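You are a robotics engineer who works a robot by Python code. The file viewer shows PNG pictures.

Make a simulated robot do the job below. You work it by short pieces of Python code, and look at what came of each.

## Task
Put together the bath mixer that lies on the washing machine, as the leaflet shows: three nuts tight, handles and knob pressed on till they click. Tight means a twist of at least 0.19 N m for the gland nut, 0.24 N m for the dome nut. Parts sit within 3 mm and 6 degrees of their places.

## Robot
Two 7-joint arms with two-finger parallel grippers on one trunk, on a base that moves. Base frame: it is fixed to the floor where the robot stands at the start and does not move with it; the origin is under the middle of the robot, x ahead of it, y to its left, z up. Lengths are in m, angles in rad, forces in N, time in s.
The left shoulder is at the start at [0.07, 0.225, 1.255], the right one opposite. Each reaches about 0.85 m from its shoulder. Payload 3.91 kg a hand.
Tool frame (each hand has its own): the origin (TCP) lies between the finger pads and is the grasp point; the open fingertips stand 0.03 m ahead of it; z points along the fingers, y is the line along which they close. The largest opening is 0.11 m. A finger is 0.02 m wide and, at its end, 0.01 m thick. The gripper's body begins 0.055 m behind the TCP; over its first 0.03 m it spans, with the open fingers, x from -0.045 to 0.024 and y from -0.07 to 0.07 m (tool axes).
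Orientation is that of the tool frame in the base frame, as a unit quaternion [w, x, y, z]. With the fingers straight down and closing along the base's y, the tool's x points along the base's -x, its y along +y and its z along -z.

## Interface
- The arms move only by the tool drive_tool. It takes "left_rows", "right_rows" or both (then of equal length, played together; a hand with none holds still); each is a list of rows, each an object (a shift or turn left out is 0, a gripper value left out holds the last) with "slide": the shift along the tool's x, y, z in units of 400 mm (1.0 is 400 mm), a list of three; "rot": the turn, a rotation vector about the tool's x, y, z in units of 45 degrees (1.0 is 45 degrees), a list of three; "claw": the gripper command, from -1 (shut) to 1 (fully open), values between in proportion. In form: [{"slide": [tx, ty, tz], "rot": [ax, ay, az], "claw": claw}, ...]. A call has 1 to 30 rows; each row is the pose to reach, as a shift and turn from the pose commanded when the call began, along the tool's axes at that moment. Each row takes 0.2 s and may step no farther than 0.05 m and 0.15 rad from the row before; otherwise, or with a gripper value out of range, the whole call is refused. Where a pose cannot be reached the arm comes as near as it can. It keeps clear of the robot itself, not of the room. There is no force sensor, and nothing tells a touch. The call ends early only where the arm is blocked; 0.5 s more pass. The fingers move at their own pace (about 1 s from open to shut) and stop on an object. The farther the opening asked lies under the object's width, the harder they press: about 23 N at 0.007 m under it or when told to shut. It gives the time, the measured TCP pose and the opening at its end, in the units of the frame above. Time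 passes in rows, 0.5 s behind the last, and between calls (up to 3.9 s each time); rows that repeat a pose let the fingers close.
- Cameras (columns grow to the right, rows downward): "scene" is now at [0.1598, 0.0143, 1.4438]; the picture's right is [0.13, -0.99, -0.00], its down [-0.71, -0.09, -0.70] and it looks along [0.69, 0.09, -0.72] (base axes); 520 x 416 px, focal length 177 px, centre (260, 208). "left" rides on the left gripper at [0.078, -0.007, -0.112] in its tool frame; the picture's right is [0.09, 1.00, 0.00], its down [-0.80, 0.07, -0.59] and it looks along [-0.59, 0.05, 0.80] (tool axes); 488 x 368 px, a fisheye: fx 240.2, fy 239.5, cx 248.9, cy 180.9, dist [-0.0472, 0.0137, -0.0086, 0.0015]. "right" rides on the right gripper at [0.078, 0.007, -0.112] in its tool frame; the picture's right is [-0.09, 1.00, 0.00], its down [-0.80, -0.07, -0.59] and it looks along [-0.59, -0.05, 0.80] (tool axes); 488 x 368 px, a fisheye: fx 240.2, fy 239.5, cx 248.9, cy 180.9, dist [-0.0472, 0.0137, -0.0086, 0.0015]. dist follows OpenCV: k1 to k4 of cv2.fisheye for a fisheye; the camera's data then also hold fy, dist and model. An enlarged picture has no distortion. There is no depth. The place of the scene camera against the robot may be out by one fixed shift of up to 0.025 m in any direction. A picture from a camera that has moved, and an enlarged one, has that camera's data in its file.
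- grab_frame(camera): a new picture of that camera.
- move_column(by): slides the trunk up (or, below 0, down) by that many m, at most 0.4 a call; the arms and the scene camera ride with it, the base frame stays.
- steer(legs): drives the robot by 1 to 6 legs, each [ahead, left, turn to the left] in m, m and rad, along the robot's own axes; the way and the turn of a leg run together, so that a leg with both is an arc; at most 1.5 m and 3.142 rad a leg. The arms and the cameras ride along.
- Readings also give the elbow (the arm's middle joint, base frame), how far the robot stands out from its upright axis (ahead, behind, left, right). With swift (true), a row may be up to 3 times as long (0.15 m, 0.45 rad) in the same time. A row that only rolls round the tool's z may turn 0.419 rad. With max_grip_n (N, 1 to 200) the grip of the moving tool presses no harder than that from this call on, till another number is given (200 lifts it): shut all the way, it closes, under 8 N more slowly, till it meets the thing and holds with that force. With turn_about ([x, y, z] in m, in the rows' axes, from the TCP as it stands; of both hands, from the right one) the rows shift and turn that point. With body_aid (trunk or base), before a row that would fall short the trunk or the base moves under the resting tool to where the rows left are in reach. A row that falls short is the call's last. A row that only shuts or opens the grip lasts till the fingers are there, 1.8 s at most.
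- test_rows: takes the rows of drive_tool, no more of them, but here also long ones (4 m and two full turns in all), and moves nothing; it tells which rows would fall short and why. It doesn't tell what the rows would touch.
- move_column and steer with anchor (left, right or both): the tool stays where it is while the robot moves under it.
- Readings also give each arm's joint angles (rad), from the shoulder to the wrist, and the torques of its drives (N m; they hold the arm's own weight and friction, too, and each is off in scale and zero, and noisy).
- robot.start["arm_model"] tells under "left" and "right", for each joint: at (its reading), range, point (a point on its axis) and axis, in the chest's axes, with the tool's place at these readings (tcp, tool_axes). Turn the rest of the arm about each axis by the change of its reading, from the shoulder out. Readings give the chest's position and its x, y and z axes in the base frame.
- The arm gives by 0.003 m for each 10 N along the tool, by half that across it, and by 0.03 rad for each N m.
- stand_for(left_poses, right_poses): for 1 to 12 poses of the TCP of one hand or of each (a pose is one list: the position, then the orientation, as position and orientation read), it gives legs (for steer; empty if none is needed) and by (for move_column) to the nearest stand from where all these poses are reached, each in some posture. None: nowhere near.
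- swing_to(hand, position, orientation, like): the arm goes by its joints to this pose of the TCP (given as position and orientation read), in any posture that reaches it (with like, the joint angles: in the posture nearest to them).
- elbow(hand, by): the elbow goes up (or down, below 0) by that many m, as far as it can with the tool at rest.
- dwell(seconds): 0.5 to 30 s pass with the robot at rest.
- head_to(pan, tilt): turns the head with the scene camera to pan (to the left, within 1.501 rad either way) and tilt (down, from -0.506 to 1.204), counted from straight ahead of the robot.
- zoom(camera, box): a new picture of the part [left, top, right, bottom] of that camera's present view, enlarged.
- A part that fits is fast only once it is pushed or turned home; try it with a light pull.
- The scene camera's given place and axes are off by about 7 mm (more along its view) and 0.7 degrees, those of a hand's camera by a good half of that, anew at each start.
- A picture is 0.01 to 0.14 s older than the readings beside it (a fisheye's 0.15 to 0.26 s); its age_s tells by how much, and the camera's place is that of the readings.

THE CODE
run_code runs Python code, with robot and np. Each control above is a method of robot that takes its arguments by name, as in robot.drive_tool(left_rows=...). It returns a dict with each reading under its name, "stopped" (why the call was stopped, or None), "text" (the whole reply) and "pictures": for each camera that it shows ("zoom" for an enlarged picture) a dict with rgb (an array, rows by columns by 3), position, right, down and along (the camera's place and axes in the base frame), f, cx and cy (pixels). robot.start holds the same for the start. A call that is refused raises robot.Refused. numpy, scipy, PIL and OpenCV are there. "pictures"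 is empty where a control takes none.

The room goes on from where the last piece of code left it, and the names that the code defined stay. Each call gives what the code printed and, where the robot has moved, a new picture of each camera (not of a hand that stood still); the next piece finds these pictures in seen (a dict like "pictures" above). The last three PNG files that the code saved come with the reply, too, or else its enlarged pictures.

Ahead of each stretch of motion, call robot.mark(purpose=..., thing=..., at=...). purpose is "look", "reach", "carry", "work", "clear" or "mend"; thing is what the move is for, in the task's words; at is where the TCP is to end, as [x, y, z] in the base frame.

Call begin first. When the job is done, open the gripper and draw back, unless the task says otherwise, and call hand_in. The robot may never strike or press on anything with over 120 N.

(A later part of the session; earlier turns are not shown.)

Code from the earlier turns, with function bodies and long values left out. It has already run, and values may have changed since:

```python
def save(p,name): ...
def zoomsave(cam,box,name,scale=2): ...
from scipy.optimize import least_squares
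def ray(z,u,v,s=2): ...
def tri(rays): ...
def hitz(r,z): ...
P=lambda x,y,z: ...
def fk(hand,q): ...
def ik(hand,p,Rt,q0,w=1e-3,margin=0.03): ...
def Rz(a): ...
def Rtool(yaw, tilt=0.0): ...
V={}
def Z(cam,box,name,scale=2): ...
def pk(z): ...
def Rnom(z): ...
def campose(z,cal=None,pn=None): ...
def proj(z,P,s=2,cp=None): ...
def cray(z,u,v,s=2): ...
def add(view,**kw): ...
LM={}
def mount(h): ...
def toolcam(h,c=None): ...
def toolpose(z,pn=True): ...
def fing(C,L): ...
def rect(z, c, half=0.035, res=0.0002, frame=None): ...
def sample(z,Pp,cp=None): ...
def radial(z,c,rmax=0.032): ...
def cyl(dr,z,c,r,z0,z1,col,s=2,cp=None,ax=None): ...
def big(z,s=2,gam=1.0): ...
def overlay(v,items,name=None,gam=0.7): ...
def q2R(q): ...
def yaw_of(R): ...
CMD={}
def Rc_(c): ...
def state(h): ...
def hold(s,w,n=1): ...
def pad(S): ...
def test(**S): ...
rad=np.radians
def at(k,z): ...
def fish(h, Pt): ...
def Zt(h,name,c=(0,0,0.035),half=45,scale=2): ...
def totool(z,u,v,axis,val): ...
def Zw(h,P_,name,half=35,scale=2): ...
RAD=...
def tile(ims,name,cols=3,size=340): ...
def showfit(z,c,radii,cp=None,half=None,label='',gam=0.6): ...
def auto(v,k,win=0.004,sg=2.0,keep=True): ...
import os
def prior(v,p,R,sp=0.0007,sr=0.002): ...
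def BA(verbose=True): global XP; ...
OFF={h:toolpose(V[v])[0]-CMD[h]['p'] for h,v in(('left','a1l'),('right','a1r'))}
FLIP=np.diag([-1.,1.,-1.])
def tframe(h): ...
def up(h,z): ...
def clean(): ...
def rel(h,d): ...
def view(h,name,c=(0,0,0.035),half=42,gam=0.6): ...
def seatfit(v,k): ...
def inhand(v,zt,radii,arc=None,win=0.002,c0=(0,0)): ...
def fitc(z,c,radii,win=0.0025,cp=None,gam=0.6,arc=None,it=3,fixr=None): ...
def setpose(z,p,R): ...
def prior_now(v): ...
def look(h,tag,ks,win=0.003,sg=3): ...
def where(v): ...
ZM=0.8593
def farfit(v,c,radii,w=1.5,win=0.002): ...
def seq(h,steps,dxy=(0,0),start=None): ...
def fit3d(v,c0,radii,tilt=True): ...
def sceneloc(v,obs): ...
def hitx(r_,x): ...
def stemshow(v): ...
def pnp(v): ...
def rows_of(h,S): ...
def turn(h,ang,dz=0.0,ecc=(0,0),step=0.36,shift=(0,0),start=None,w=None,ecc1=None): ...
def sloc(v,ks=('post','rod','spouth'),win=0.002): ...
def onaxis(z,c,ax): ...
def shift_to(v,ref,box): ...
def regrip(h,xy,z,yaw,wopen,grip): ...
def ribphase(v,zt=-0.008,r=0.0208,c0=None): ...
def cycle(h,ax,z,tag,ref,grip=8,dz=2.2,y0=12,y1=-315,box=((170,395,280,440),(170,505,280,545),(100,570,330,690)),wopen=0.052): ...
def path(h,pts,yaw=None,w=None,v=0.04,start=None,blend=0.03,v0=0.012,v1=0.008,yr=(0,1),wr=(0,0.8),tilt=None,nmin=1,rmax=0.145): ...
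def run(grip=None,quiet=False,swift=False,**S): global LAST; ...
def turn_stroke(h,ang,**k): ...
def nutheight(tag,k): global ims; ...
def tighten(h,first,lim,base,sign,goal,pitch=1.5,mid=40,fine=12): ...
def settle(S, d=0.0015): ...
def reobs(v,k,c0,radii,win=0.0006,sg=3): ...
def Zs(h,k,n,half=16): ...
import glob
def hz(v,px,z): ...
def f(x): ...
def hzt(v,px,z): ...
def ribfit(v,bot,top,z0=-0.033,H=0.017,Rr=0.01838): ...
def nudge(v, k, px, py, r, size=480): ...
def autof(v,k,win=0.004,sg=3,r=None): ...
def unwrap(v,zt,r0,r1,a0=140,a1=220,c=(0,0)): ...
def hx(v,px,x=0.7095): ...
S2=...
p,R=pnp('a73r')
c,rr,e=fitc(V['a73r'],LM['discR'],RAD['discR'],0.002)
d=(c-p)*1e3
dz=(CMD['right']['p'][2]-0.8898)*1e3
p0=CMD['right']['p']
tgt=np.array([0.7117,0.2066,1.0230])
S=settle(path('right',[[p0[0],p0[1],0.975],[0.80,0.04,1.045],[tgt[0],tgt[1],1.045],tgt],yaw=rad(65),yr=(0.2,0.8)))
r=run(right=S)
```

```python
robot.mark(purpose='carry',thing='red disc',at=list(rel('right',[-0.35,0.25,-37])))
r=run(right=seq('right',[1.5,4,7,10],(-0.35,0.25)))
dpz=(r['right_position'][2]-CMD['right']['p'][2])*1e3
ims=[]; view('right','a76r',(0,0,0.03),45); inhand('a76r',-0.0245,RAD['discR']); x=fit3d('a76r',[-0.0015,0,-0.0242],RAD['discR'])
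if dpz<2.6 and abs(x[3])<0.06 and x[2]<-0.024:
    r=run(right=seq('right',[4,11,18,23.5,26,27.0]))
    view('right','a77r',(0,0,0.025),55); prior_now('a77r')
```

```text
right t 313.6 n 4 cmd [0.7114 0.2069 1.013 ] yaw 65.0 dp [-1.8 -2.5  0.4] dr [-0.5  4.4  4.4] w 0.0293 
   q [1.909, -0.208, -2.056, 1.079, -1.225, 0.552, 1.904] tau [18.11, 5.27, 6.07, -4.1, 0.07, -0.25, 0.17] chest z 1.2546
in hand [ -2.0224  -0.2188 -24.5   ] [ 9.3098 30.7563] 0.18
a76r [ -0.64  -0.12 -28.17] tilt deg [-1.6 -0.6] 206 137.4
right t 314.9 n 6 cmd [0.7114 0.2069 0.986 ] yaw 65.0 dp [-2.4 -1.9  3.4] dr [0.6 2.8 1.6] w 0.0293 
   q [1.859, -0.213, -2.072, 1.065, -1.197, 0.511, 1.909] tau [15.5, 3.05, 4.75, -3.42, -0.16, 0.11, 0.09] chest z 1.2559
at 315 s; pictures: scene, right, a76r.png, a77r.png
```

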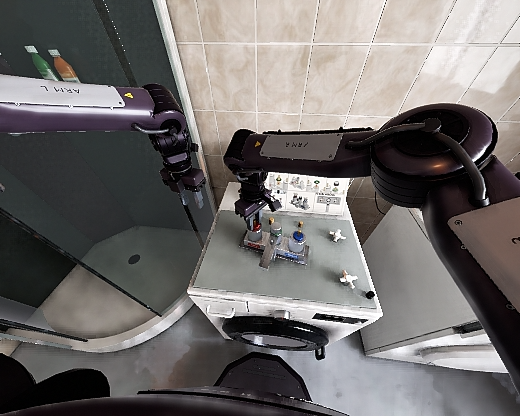

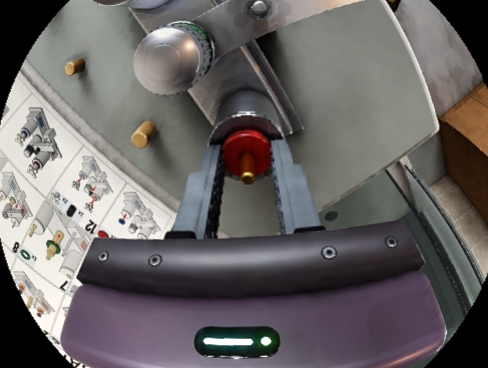

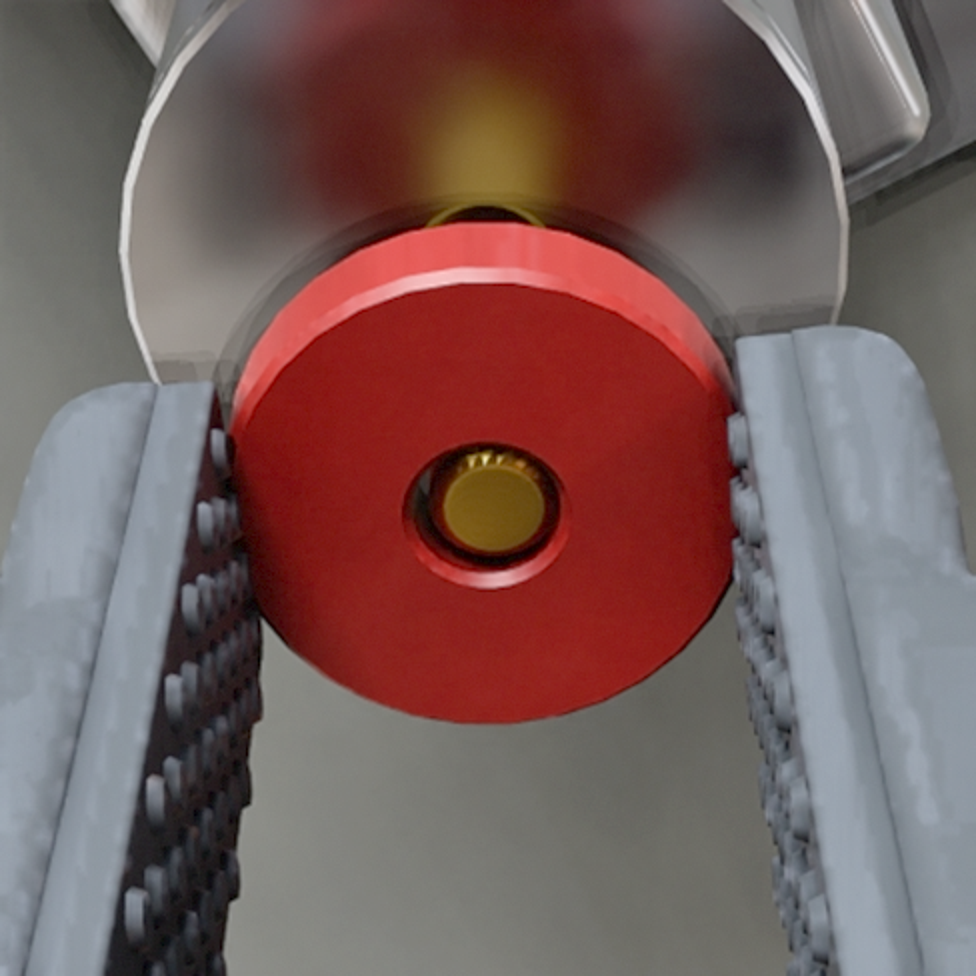

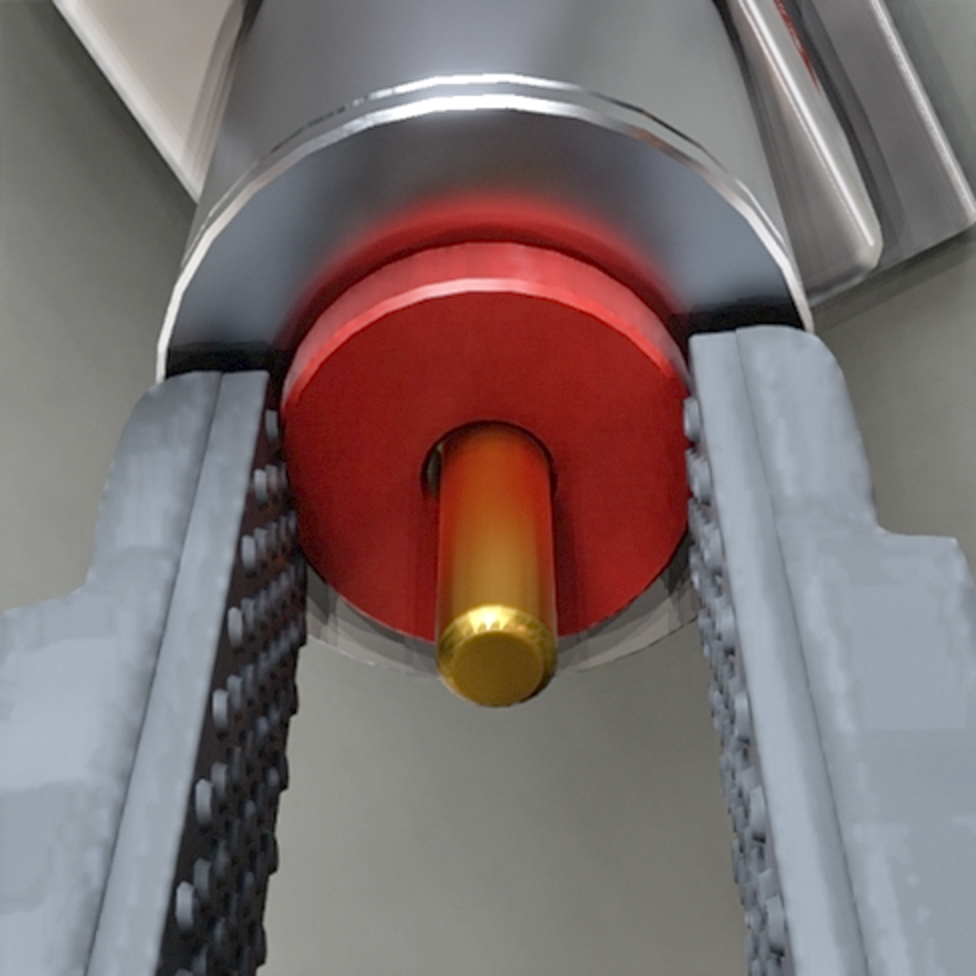

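```python
for n in glob.glob('*.png'): os.remove(n)
S=hold(state('right'),0.044)
p0=CMD['right']['p']
tgt=np.array([LM['knob'][0],LM['knob'][1],0.924])-OFF['right']
S2=path('right',[[p0[0],p0[1],1.05],[0.66,0.0,1.045],[tgt[0],tgt[1],0.99],tgt],yaw=rad(25),w=0.036,start=S[-1],yr=(0.15,0.9),wr=(0.3,0.8),v=0.045)
S=settle(S+S2); print(len(S)); test(right=S); print(np.round(np.array(S)[:,:5],3))
robot.mark(purpose='reach',thing='black knob',at=list(tgt))
r=run(right=S)
view('right','a78r',(0,0,0.045),40); prior_now('a78r')
Z('scene',[248,160,348,215],'leaf',2)
```

```text
17
every row is in reach
[[ 0.711  0.207  0.986  1.134  0.044]
 [ 0.711  0.207  0.998  1.134  0.044]
 [ 0.711  0.207  1.024  1.134  0.044]
 [ 0.705  0.182  1.049  1.107  0.044]
 [ 0.694  0.139  1.048  1.057  0.044]
 [ 0.684  0.096  1.047  0.997  0.043]
 [ 0.673  0.053  1.046  0.928  0.042]
 [ 0.663  0.01   1.044  0.853  0.041]
 [ 0.654 -0.033  1.035  0.776  0.04 ]
 [ 0.647 -0.075  1.023  0.699  0.039]
 [ 0.64  -0.117  1.011  0.625  0.038]
 [ 0.633 -0.159  0.998  0.558  0.037]
 [ 0.629 -0.184  0.975  0.5    0.036]
 [ 0.628 -0.187  0.948  0.454  0.036]
 [ 0.628 -0.187  0.931  0.436  0.036]
 [ 0.628 -0.187  0.925  0.436  0.036]
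 [ 0.628 -0.187  0.923  0.436  0.036]]
right t 319.6 n 17 cmd [ 0.6284 -0.1866  0.9231] yaw 25.0 dp [-1.4 -1.6  1. ] dr [-0.4  2.  -0.7] w 0.0363 
   q [1.895, 1.154, -2.203, 2.119, -1.218, -0.058, 2.217] tau [10.98, -1.8, 7.17, 0.52, -0.05, -0.24, 0.17] chest z 1.2568
at 320 s; pictures: scene, right, a78r.png, leaf.png
```

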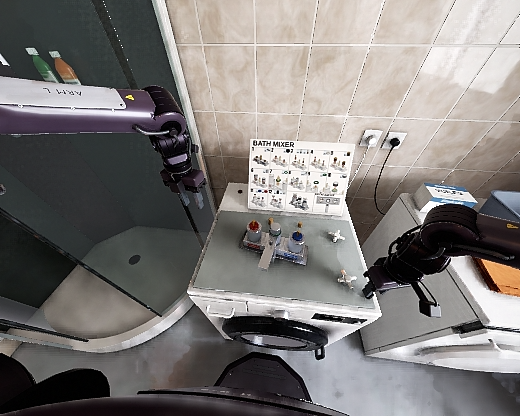

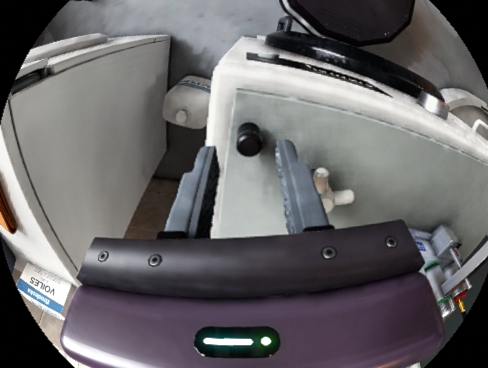

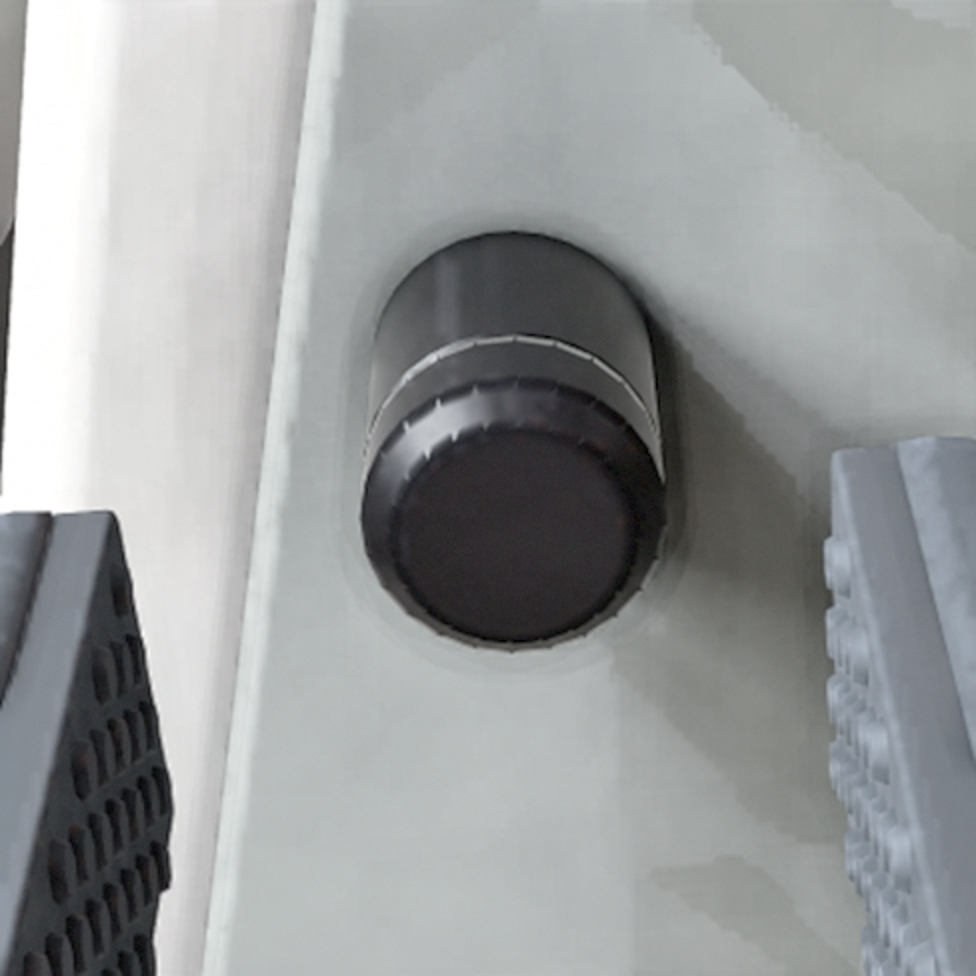

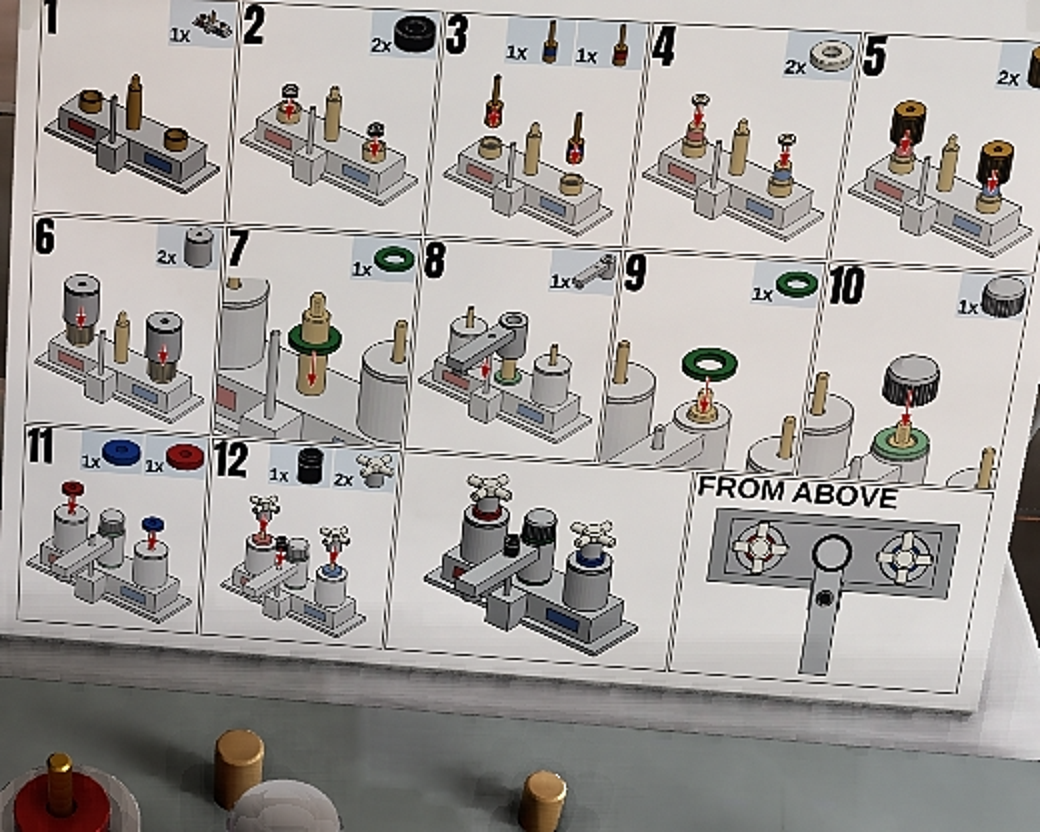

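```python
bot=[(514,232),(440,251),(590,251),(395,295),(634,296)]
seam=[(514,336),(432,357),(596,358),(385,403),(645,405)]
topo=[(361,510),(667,510),(514,652),(514,378),(410,618),(622,616)]
flat=[(397,535),(632,535),(514,430),(514,641)]
def f(x):
    g=lambda P_,z,r:[np.linalg.norm(hz('a78r',p,z)[:2]-x[:2])-r for p in P_]
    return g(bot,ZM+0.0005,x[2])+g(seam,x[3],x[2])+g(topo,x[4],x[2])+g(flat,x[5],x[6])
s=least_squares(f,[0.626,-0.188,0.009,0.873,0.879,0.881,0.007],x_scale=1e-3); print(np.round(s.x*1e3,2),np.round(s.fun*1e3,2))
p,R=toolpose(V['a78r']); print(p,(s.x[:2]-p[:2])*1e3)
```

```text
[ 626.11 -186.47    9.03  875.04  880.76  882.88    6.86] [-0.02 -0.01  0.11 -0.12  0.   -0.01  0.06 -0.03 -0.01 -0.02 -0.01 -0.1  -0.07  0.07  0.06  0.1  -0.03 -0.08  0.05  0.05]
[ 0.6267 -0.1879  0.924 ] [-0.6056  1.4606]
at 320 s; pictures: none, as the robot has not moved
```

```python
LM['knob']=np.array([s.x[0],s.x[1],s.x[5]])
dz=(CMD['right']['p'][2]-0.8924)*1e3; d=(-0.6,1.2)
robot.mark(purpose='reach',thing='black knob',at=list(rel('right',[d[0],d[1],-dz])))
S=path('right',[rel('right',[d[0],d[1],-8]),rel('right',[d[0],d[1],-dz])],w=0.030,v=0.02,v0=0.008,v1=0.004)
S+=hold(S[-1],0.0,2)
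r=run(grip=200,right=S)
view('right','a79r',(0,0,0.02),40); prior_now('a79r')
```

```text
right t 321.6 n 6 cmd [ 0.6278 -0.1854  0.8924] yaw 25.0 dp [-3.6 -1.7  1.2] dr [ 2.8 -3.5  1.2] w 0.0171 
   q [1.773, 1.145, -2.166, 2.082, -1.164, -0.126, 2.189] tau [11.38, -0.92, 7.29, 0.74, -0.02, -0.17, 0.08] chest z 1.2553
at 322 s; pictures: scene, right, a79r.png
```

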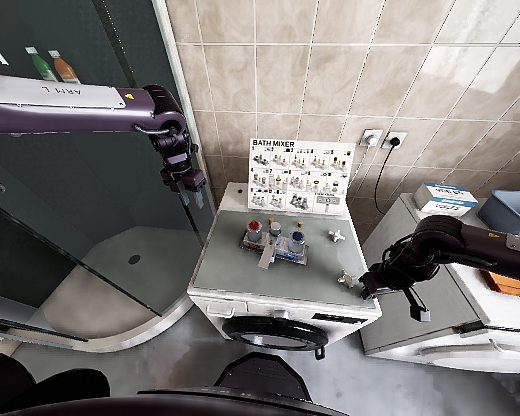

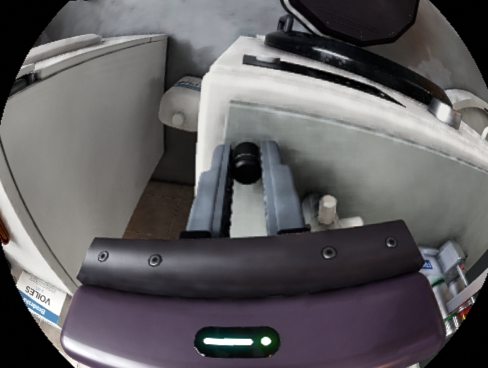

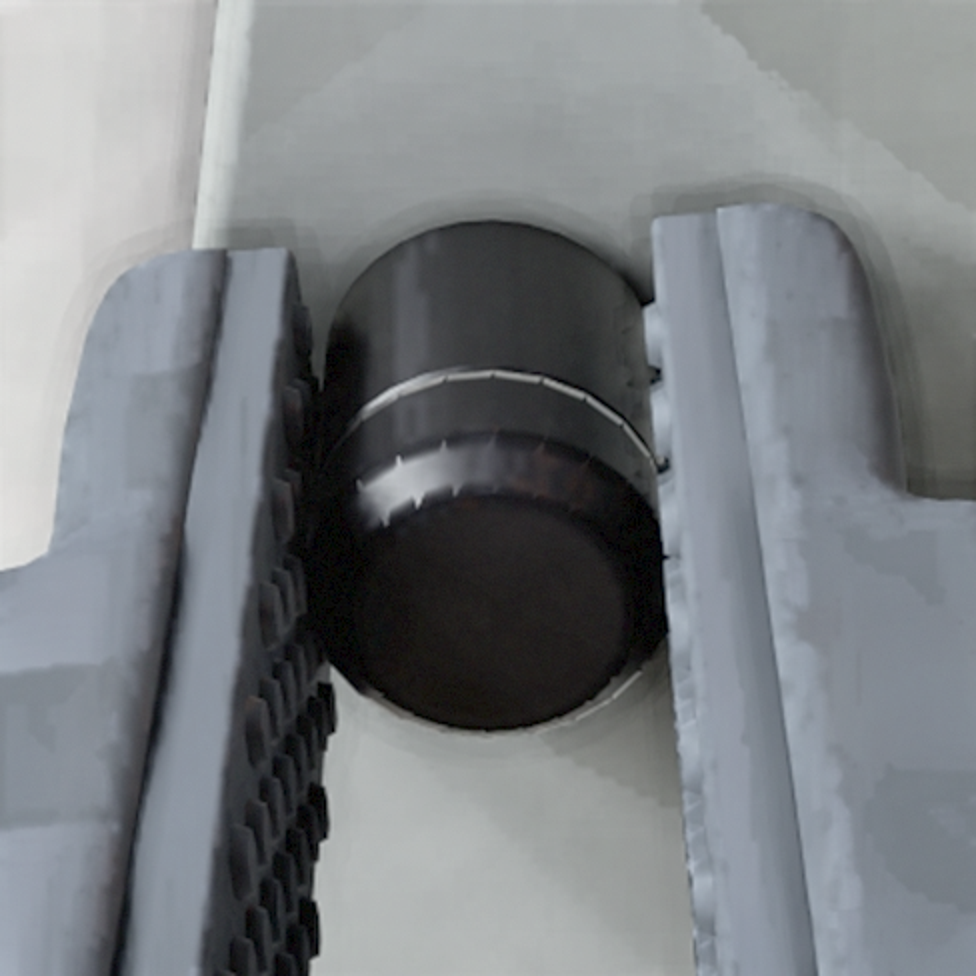

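```python
def knobfit(v,bot,seam,topo,z0=-0.0342):
    def f(x):
        g=lambda P_,h,r:[np.linalg.norm(hzt(v,p,x[2]+h)[:2]-x[:2])-r for p in P_]
        return g(bot,0.0005,0.00903)+g(seam,0.01574,0.00903)+g(topo,0.02146,0.00903)+[(x[2]-z0)*0.1]
    s=least_squares(f,[0,0,z0],x_scale=1e-3); print('knob bottom centre in hand',np.round(s.x*1e3,2),np.round(s.fun*1e3,2)); return s.x
kx=knobfit('a79r',[(490,220),(410,240),(570,240),(355,287),(625,287)],[(492,370),(404,387),(582,394),(362,414),(645,445)],[(490,731),(600,699),(385,702)])
p0=CMD['right']['p']
off=Rz(rad(25))@np.array([kx[0],kx[1],0])
tgt=np.array([LM['rod'][0],LM['rod'][1],LM['rod'][2]+0.006+0.0342])-OFF['right']-off; print(tgt)
S=settle(path('right',[[p0[0],p0[1],0.96],[0.635,-0.03,1.035],[tgt[0]-0.004,tgt[1]-0.01,1.04],tgt],yaw=rad(25)))
print(np.round(np.array(S)[:,:3],3)); test(right=S)
```

```text
knob bottom centre in hand [  1.22  -0.04 -35.12] [ 0.18  0.06  0.07 -0.08 -0.06 -0.1  -0.03 -0.19 -0.03  0.02  0.02 -0.05 -0.09 -0.09]
[0.6601 0.1302 1.0104]
[[ 0.628 -0.185  0.903]
 [ 0.628 -0.185  0.927]
 [ 0.628 -0.174  0.961]
 [ 0.63  -0.143  0.98 ]
 [ 0.631 -0.111  0.996]
 [ 0.633 -0.078  1.012]
 [ 0.634 -0.045  1.027]
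 [ 0.638 -0.009  1.035]
 [ 0.643  0.027  1.037]
 [ 0.648  0.063  1.038]
 [ 0.653  0.096  1.039]
 [ 0.657  0.118  1.03 ]
 [ 0.659  0.128  1.017]
 [ 0.66   0.13   1.012]
 [ 0.66   0.13   1.01 ]]
every row is in reach
at 322 s; pictures: scene
```

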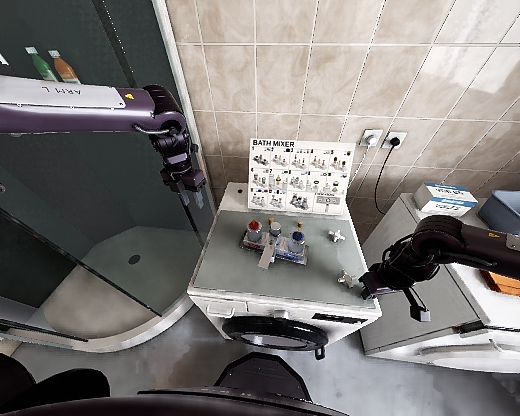

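```python
robot.mark(purpose='carry',thing='black knob',at=list(tgt))
r=run(right=S)
view('right','a80r',(0,0,0.035),40); prior_now('a80r')
Zw('scene',LM['rod'],'a80s',16)
Zw('left',LM['rod'],'a80l',22)
```

```text
right t 325.6 n 15 cmd [0.6601 0.1302 1.0104] yaw 25.0 dp [-2.1 -1.6  1.8] dr [-1.5 -2.4 -0.7] w 0.0171 
   q [1.963, 0.106, -1.974, 1.602, -1.203, 0.375, 2.791] tau [17.16, 3.31, 7.47, -3.29, -0.12, -0.06, 0.06] chest z 1.254
at 326 s; pictures: scene, right, a80r.png, a80s.png, a80l.png
```

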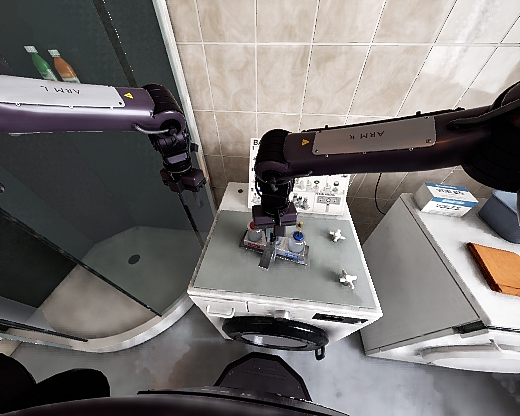

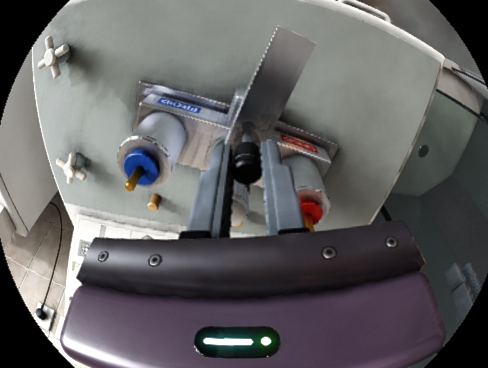

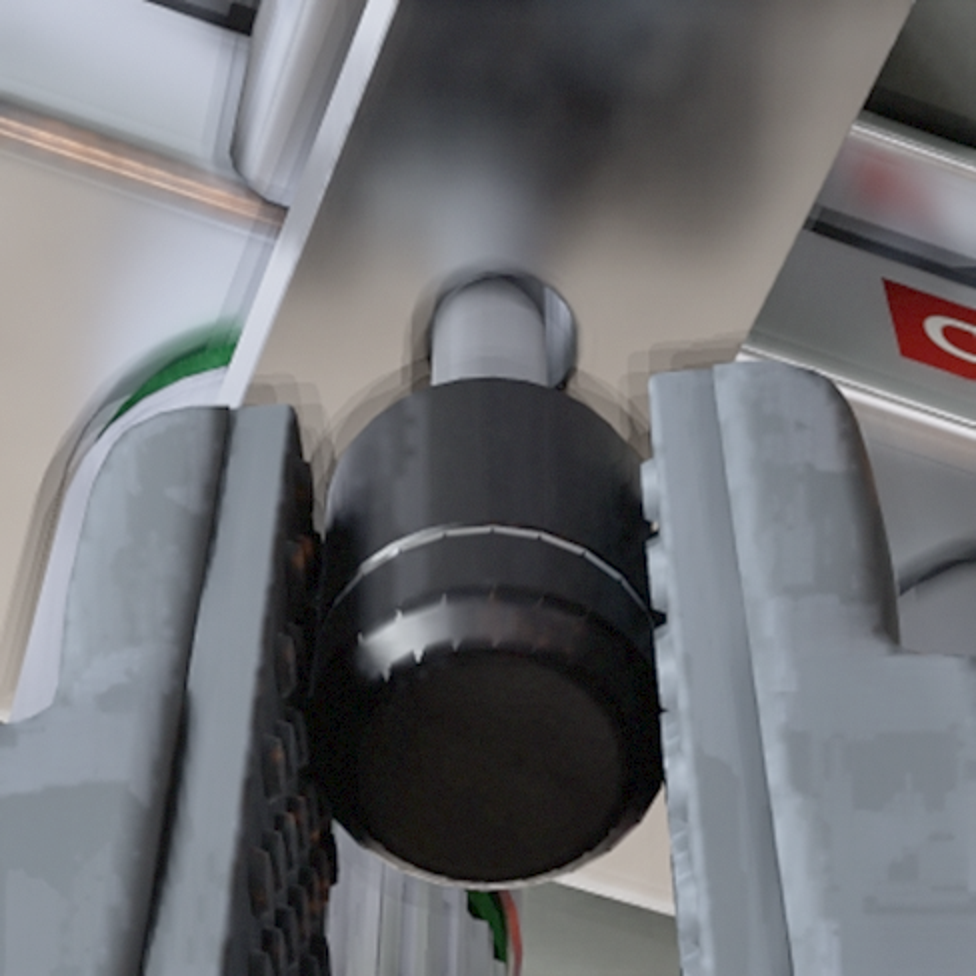

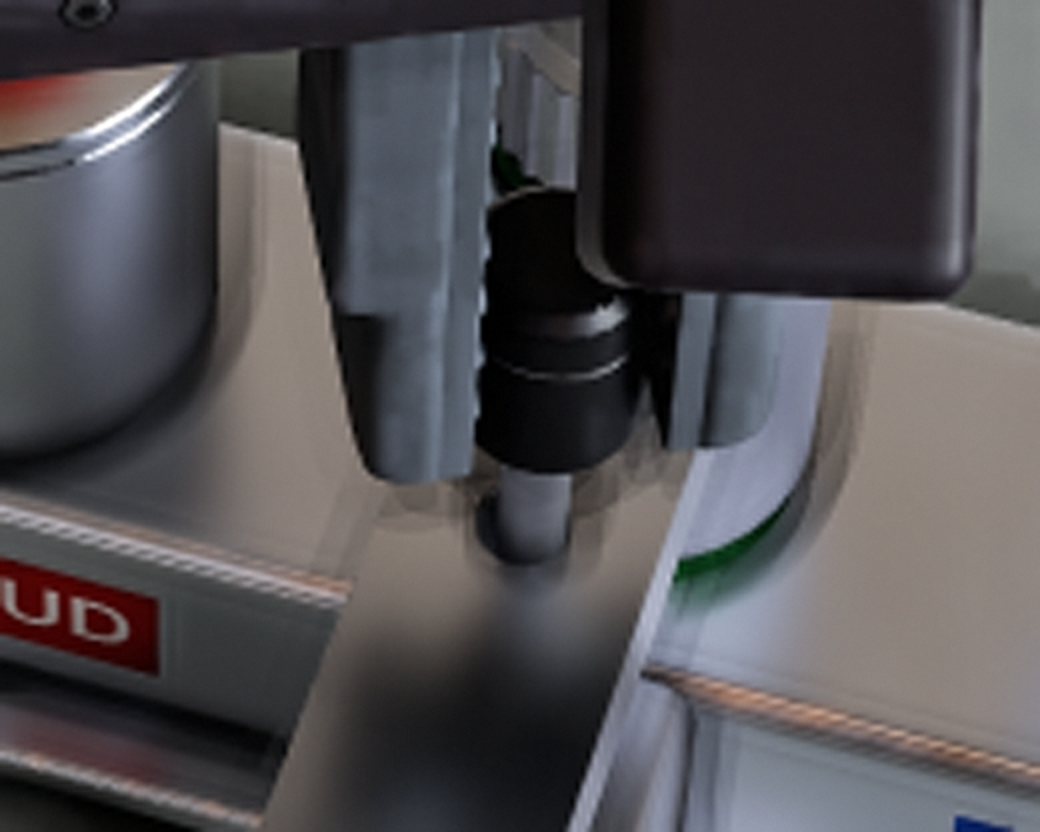

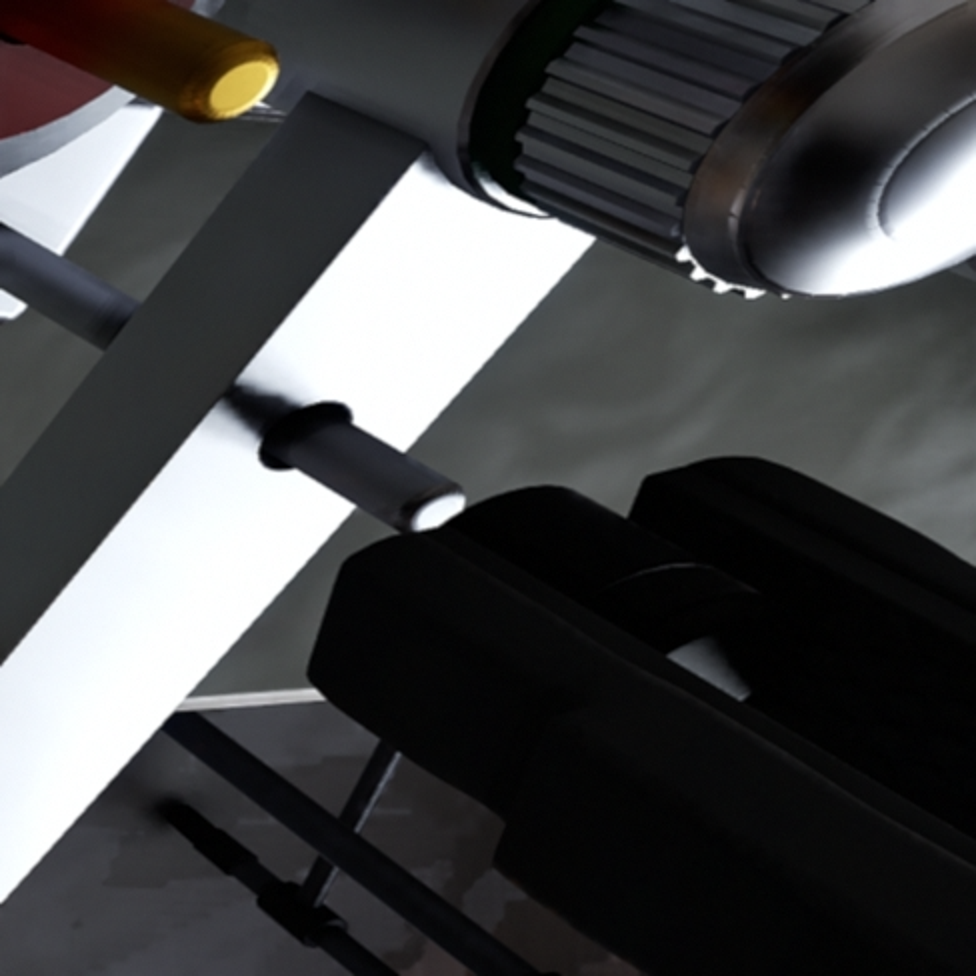

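```python
def side(v,px,ref):
    o,d=cray(V[v],*px); n=np.array([-d[1],d[0]]); n/=np.linalg.norm(n); return (o[:2]-ref[:2])@n*1e3,n
o,d=cray(V['a80l'],438,511); ref=o+d*(0.1295-o[1])/d[1]; print(ref)
for px in [(350,421),(400,451),(450,481),(297,468),(390,524),(560,488),(620,518),(700,562)]: print(px,side('a80l',px,ref))
Zs('right','stC','a80stC',16); ims=[autof('a80stC','stC',r=0.003)]+look('right','a80r',['h1','h2']); p,R=pnp('a80r')
kx=knobfit('a80r',[(490,378),(410,397),(570,398),(355,447),(625,447)],[(490,525),(402,543),(580,548),(359,571),(640,599)],[(487,889),(600,855),(385,861)])
b=p+R@FLIP@kx; print(b,(b-LM['rod'])*1e3)
tile(ims,'t80')
```

```text
[0.6602 0.1295 0.9735]
(350, 421) (np.float64(3.262551227130881), array([ 0.9414, -0.3373]))
(400, 451) (np.float64(3.1606596043942243), array([ 0.9413, -0.3376]))
(450, 481) (np.float64(3.0631667723027642), array([ 0.9412, -0.3379]))
(297, 468) (np.float64(-3.5475252708703846), array([ 0.9333, -0.3591]))
(390, 524) (np.float64(-3.474795749452276), array([ 0.9334, -0.3589]))
(560, 488) (np.float64(7.566601858161002), array([ 0.9463, -0.3233]))
(620, 518) (np.float64(7.820033469567988), array([ 0.9466, -0.3225]))
(700, 562) (np.float64(7.835752729149705), array([ 0.9466, -0.3225]))
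a80stC stC d [-0.45 -1.04  0.  ] err 0.05
a80r_h1 h1 d [-0.92 -0.46  0.  ] dia [17.86] err 0.13
a80r_h2 h2 d [-1.19 -0.18  0.  ] dia [17.8] err 0.09
  pnp [ 0.4  0.1  0.1  0.4 -0.6 -0. ] sd [0.42 0.28 0.37 1.34 1.56 1.43]
a80r tcp [0.6582 0.1299 1.0117] z axis [ 0.0018 -0.0015 -1.    ] yaw 25.04 off [-1.84 -0.31  1.28]
knob bottom centre in hand [  0.61  -0.05 -33.95] [ 0.13  0.03  0.06 -0.22 -0.09  0.02  0.04 -0.05  0.03 -0.04  0.1  -0.05 -0.02  0.03]
[0.6589 0.1301 0.9778] [-0.4249  0.5754  6.6329]
at 326 s; pictures: t80.png
```

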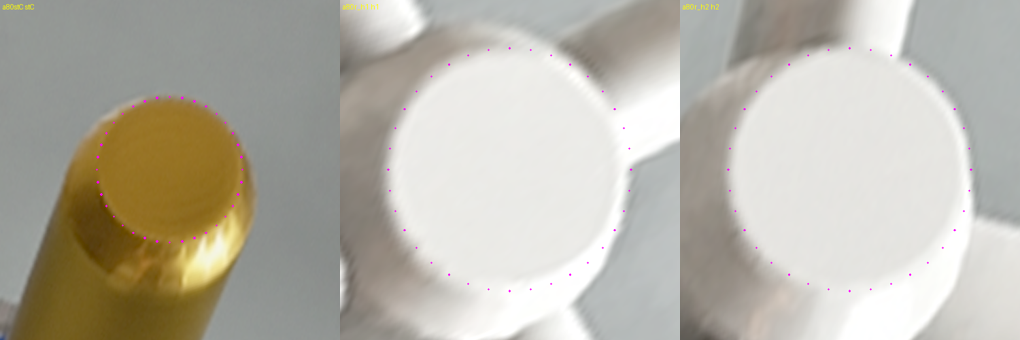

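```python
for n in glob.glob('*.png'): os.remove(n)
robot.mark(purpose='carry',thing='black knob',at=list(rel('right',[0.9,0.3,-12])))
r=run(right=seq('right',[2,5,8,10.5,12],(0.9,0.3)))
view('right','a81r',(0,0,0.035),40); prior_now('a81r')
Zw('left',LM['rod'],'a81l',22)
```

```text
right t 327.0 n 5 cmd [0.661  0.1305 0.9984] yaw 25.0 dp [-1.5 -0.6  1.6] dr [-4.3  1.1  1.2] w 0.0171 
   q [1.939, 0.099, -1.986, 1.59, -1.189, 0.354, 2.787] tau [16.72, 3.79, 7.34, -3.3, 0.02, -0.21, 0.08] chest z 1.254
at 327 s; pictures: scene, right, a81r.png, a81l.png
```

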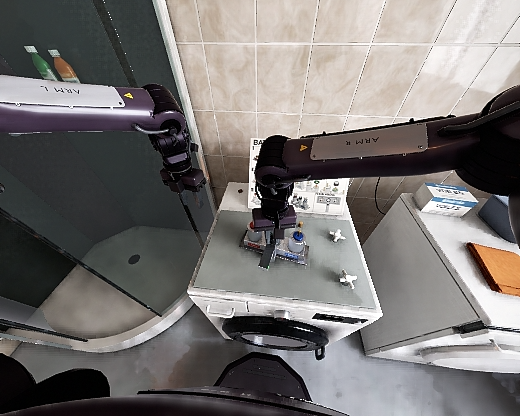

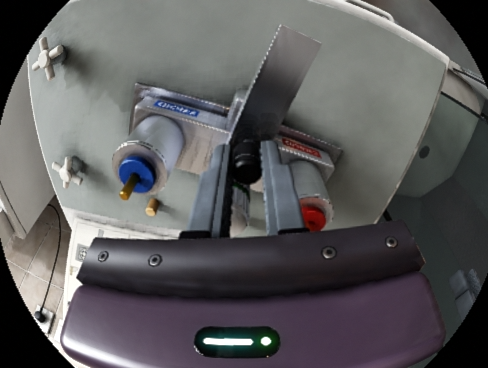

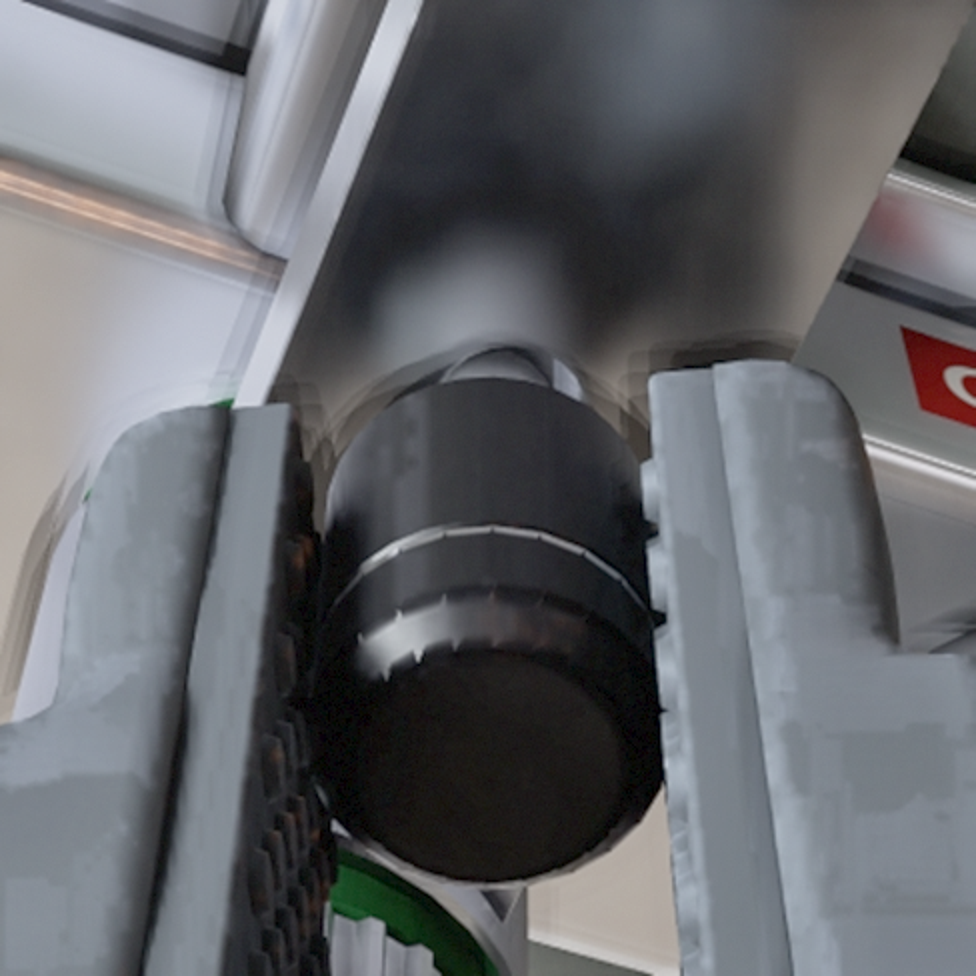

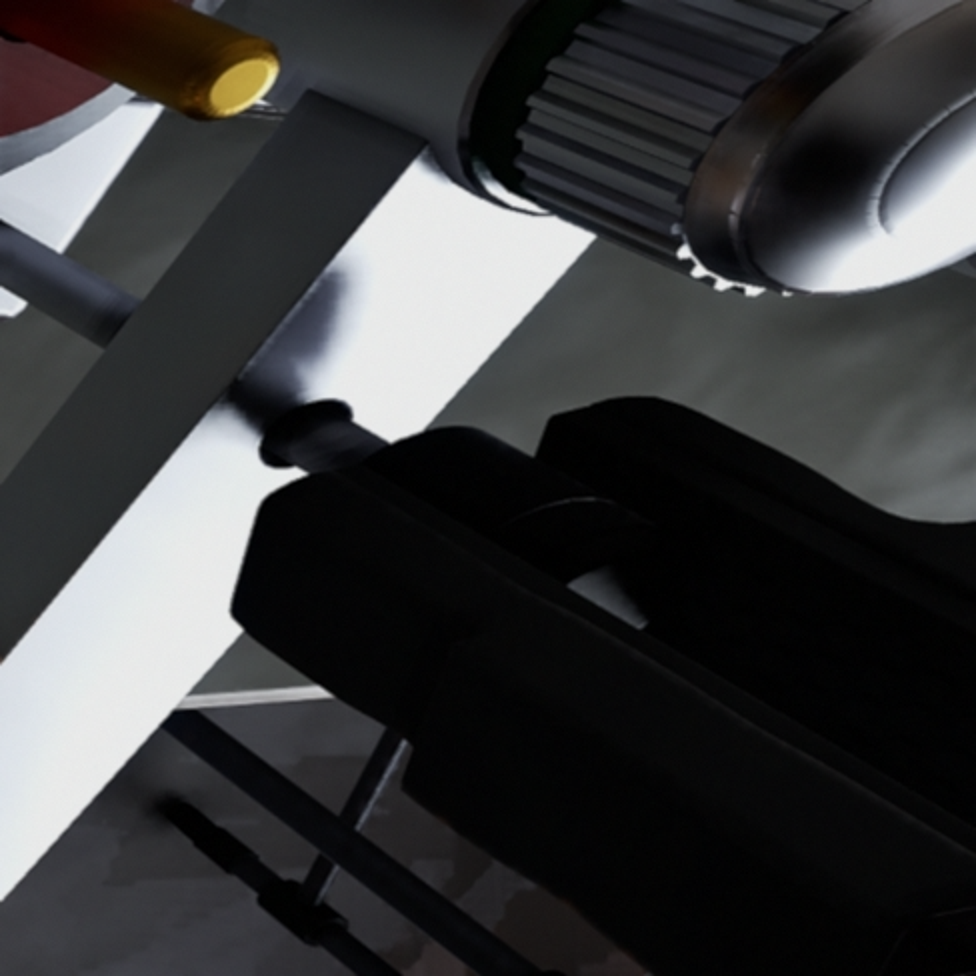

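```python
robot.mark(purpose='work',thing='black knob',at=list(rel('right',[0,0,-10])))
r=run(right=seq('right',[3,6,9,11,12.5]))
print('z',r['right_position'][2])
view('right','a82r',(0,0,0.035),40); prior_now('a82r')
Zw('left',LM['rod'],'a82l',22)
```

```text
right t 328.2 n 5 cmd [0.661  0.1305 0.9859] yaw 25.0 dp [-2.8 -1.3  4.1] dr [-1.5 -2.4  1.2] w 0.0171 
   q [1.916, 0.098, -1.995, 1.588, -1.176, 0.33, 2.787] tau [14.7, 3.23, 6.28, -3.03, -0.19, -0.04, 0.05] chest z 1.254
z 0.99
at 328 s; pictures: scene, right, a82r.png, a82l.png
```

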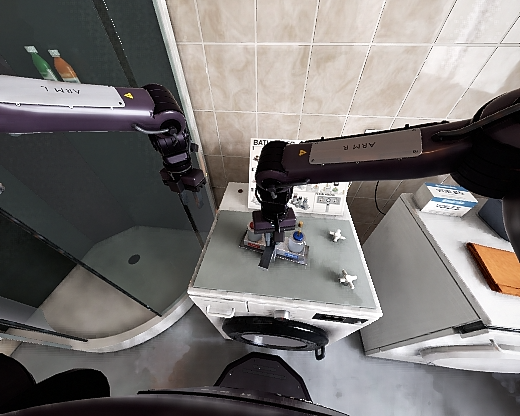

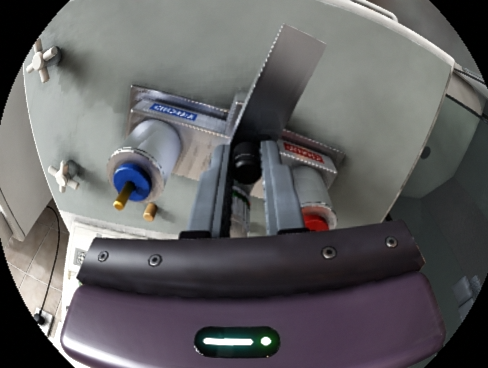

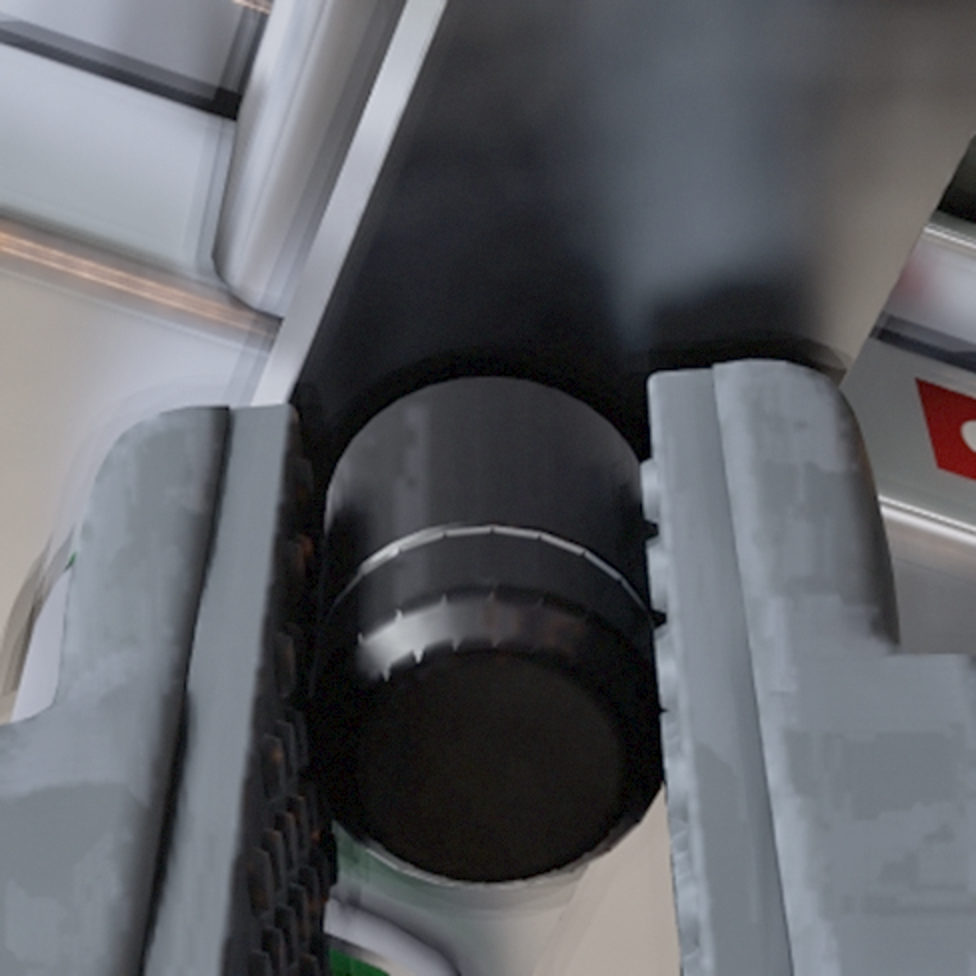

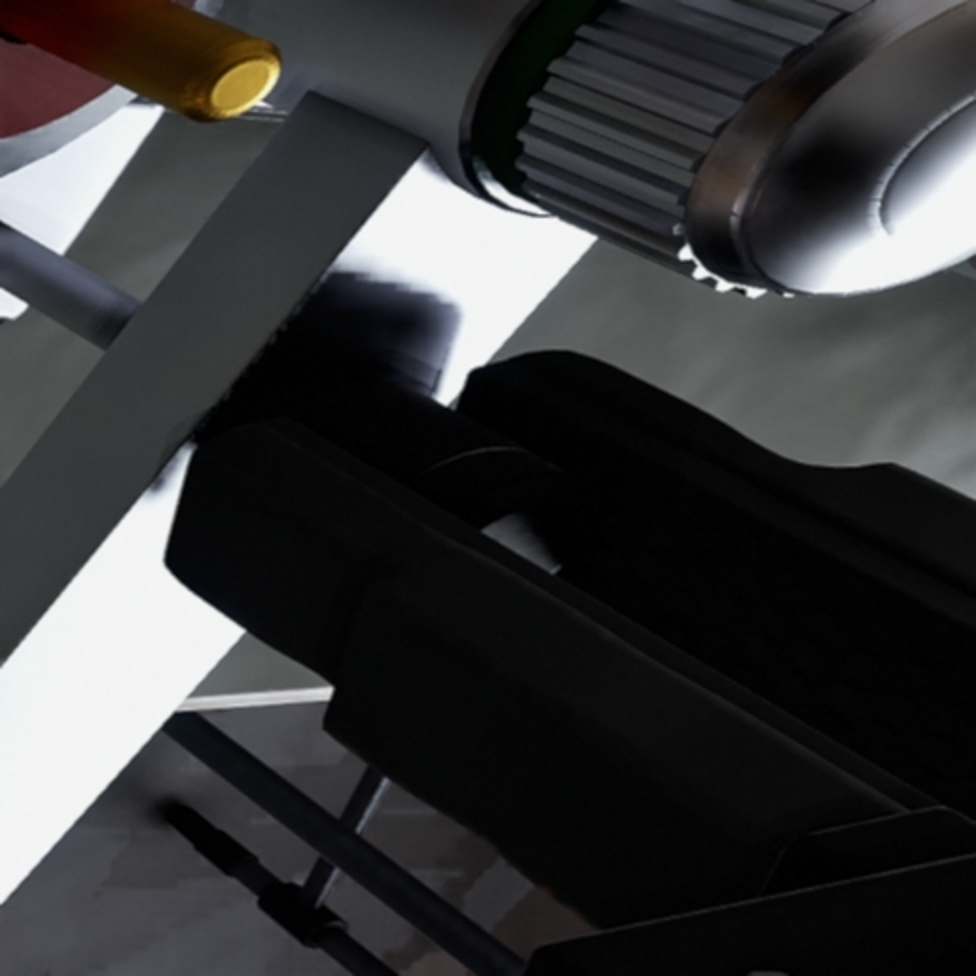

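```python
r=run(right=seq('right',[2,4,5.5]))
print('z',r['right_position'][2])
view('right','a83r',(0,0,0.035),40); prior_now('a83r')
Zw('left',LM['rod'],'a83l',22)
for v in ['a82r','a83r']:
    pass
```

```text
right t 329.1 n 3 cmd [0.661  0.1305 0.9804] yaw 25.0 dp [-2.2 -0.6  9. ] dr [ 0.4 -2.   1.2] w 0.0172 
   q [1.911, 0.094, -1.997, 1.578, -1.175, 0.332, 2.78] tau [11.2, 2.04, 2.98, -2.51, 0.02, -0.65, 0.12] chest z 1.2551
z 0.9894
at 329 s; pictures: scene, a83r.png, a83l.png
```

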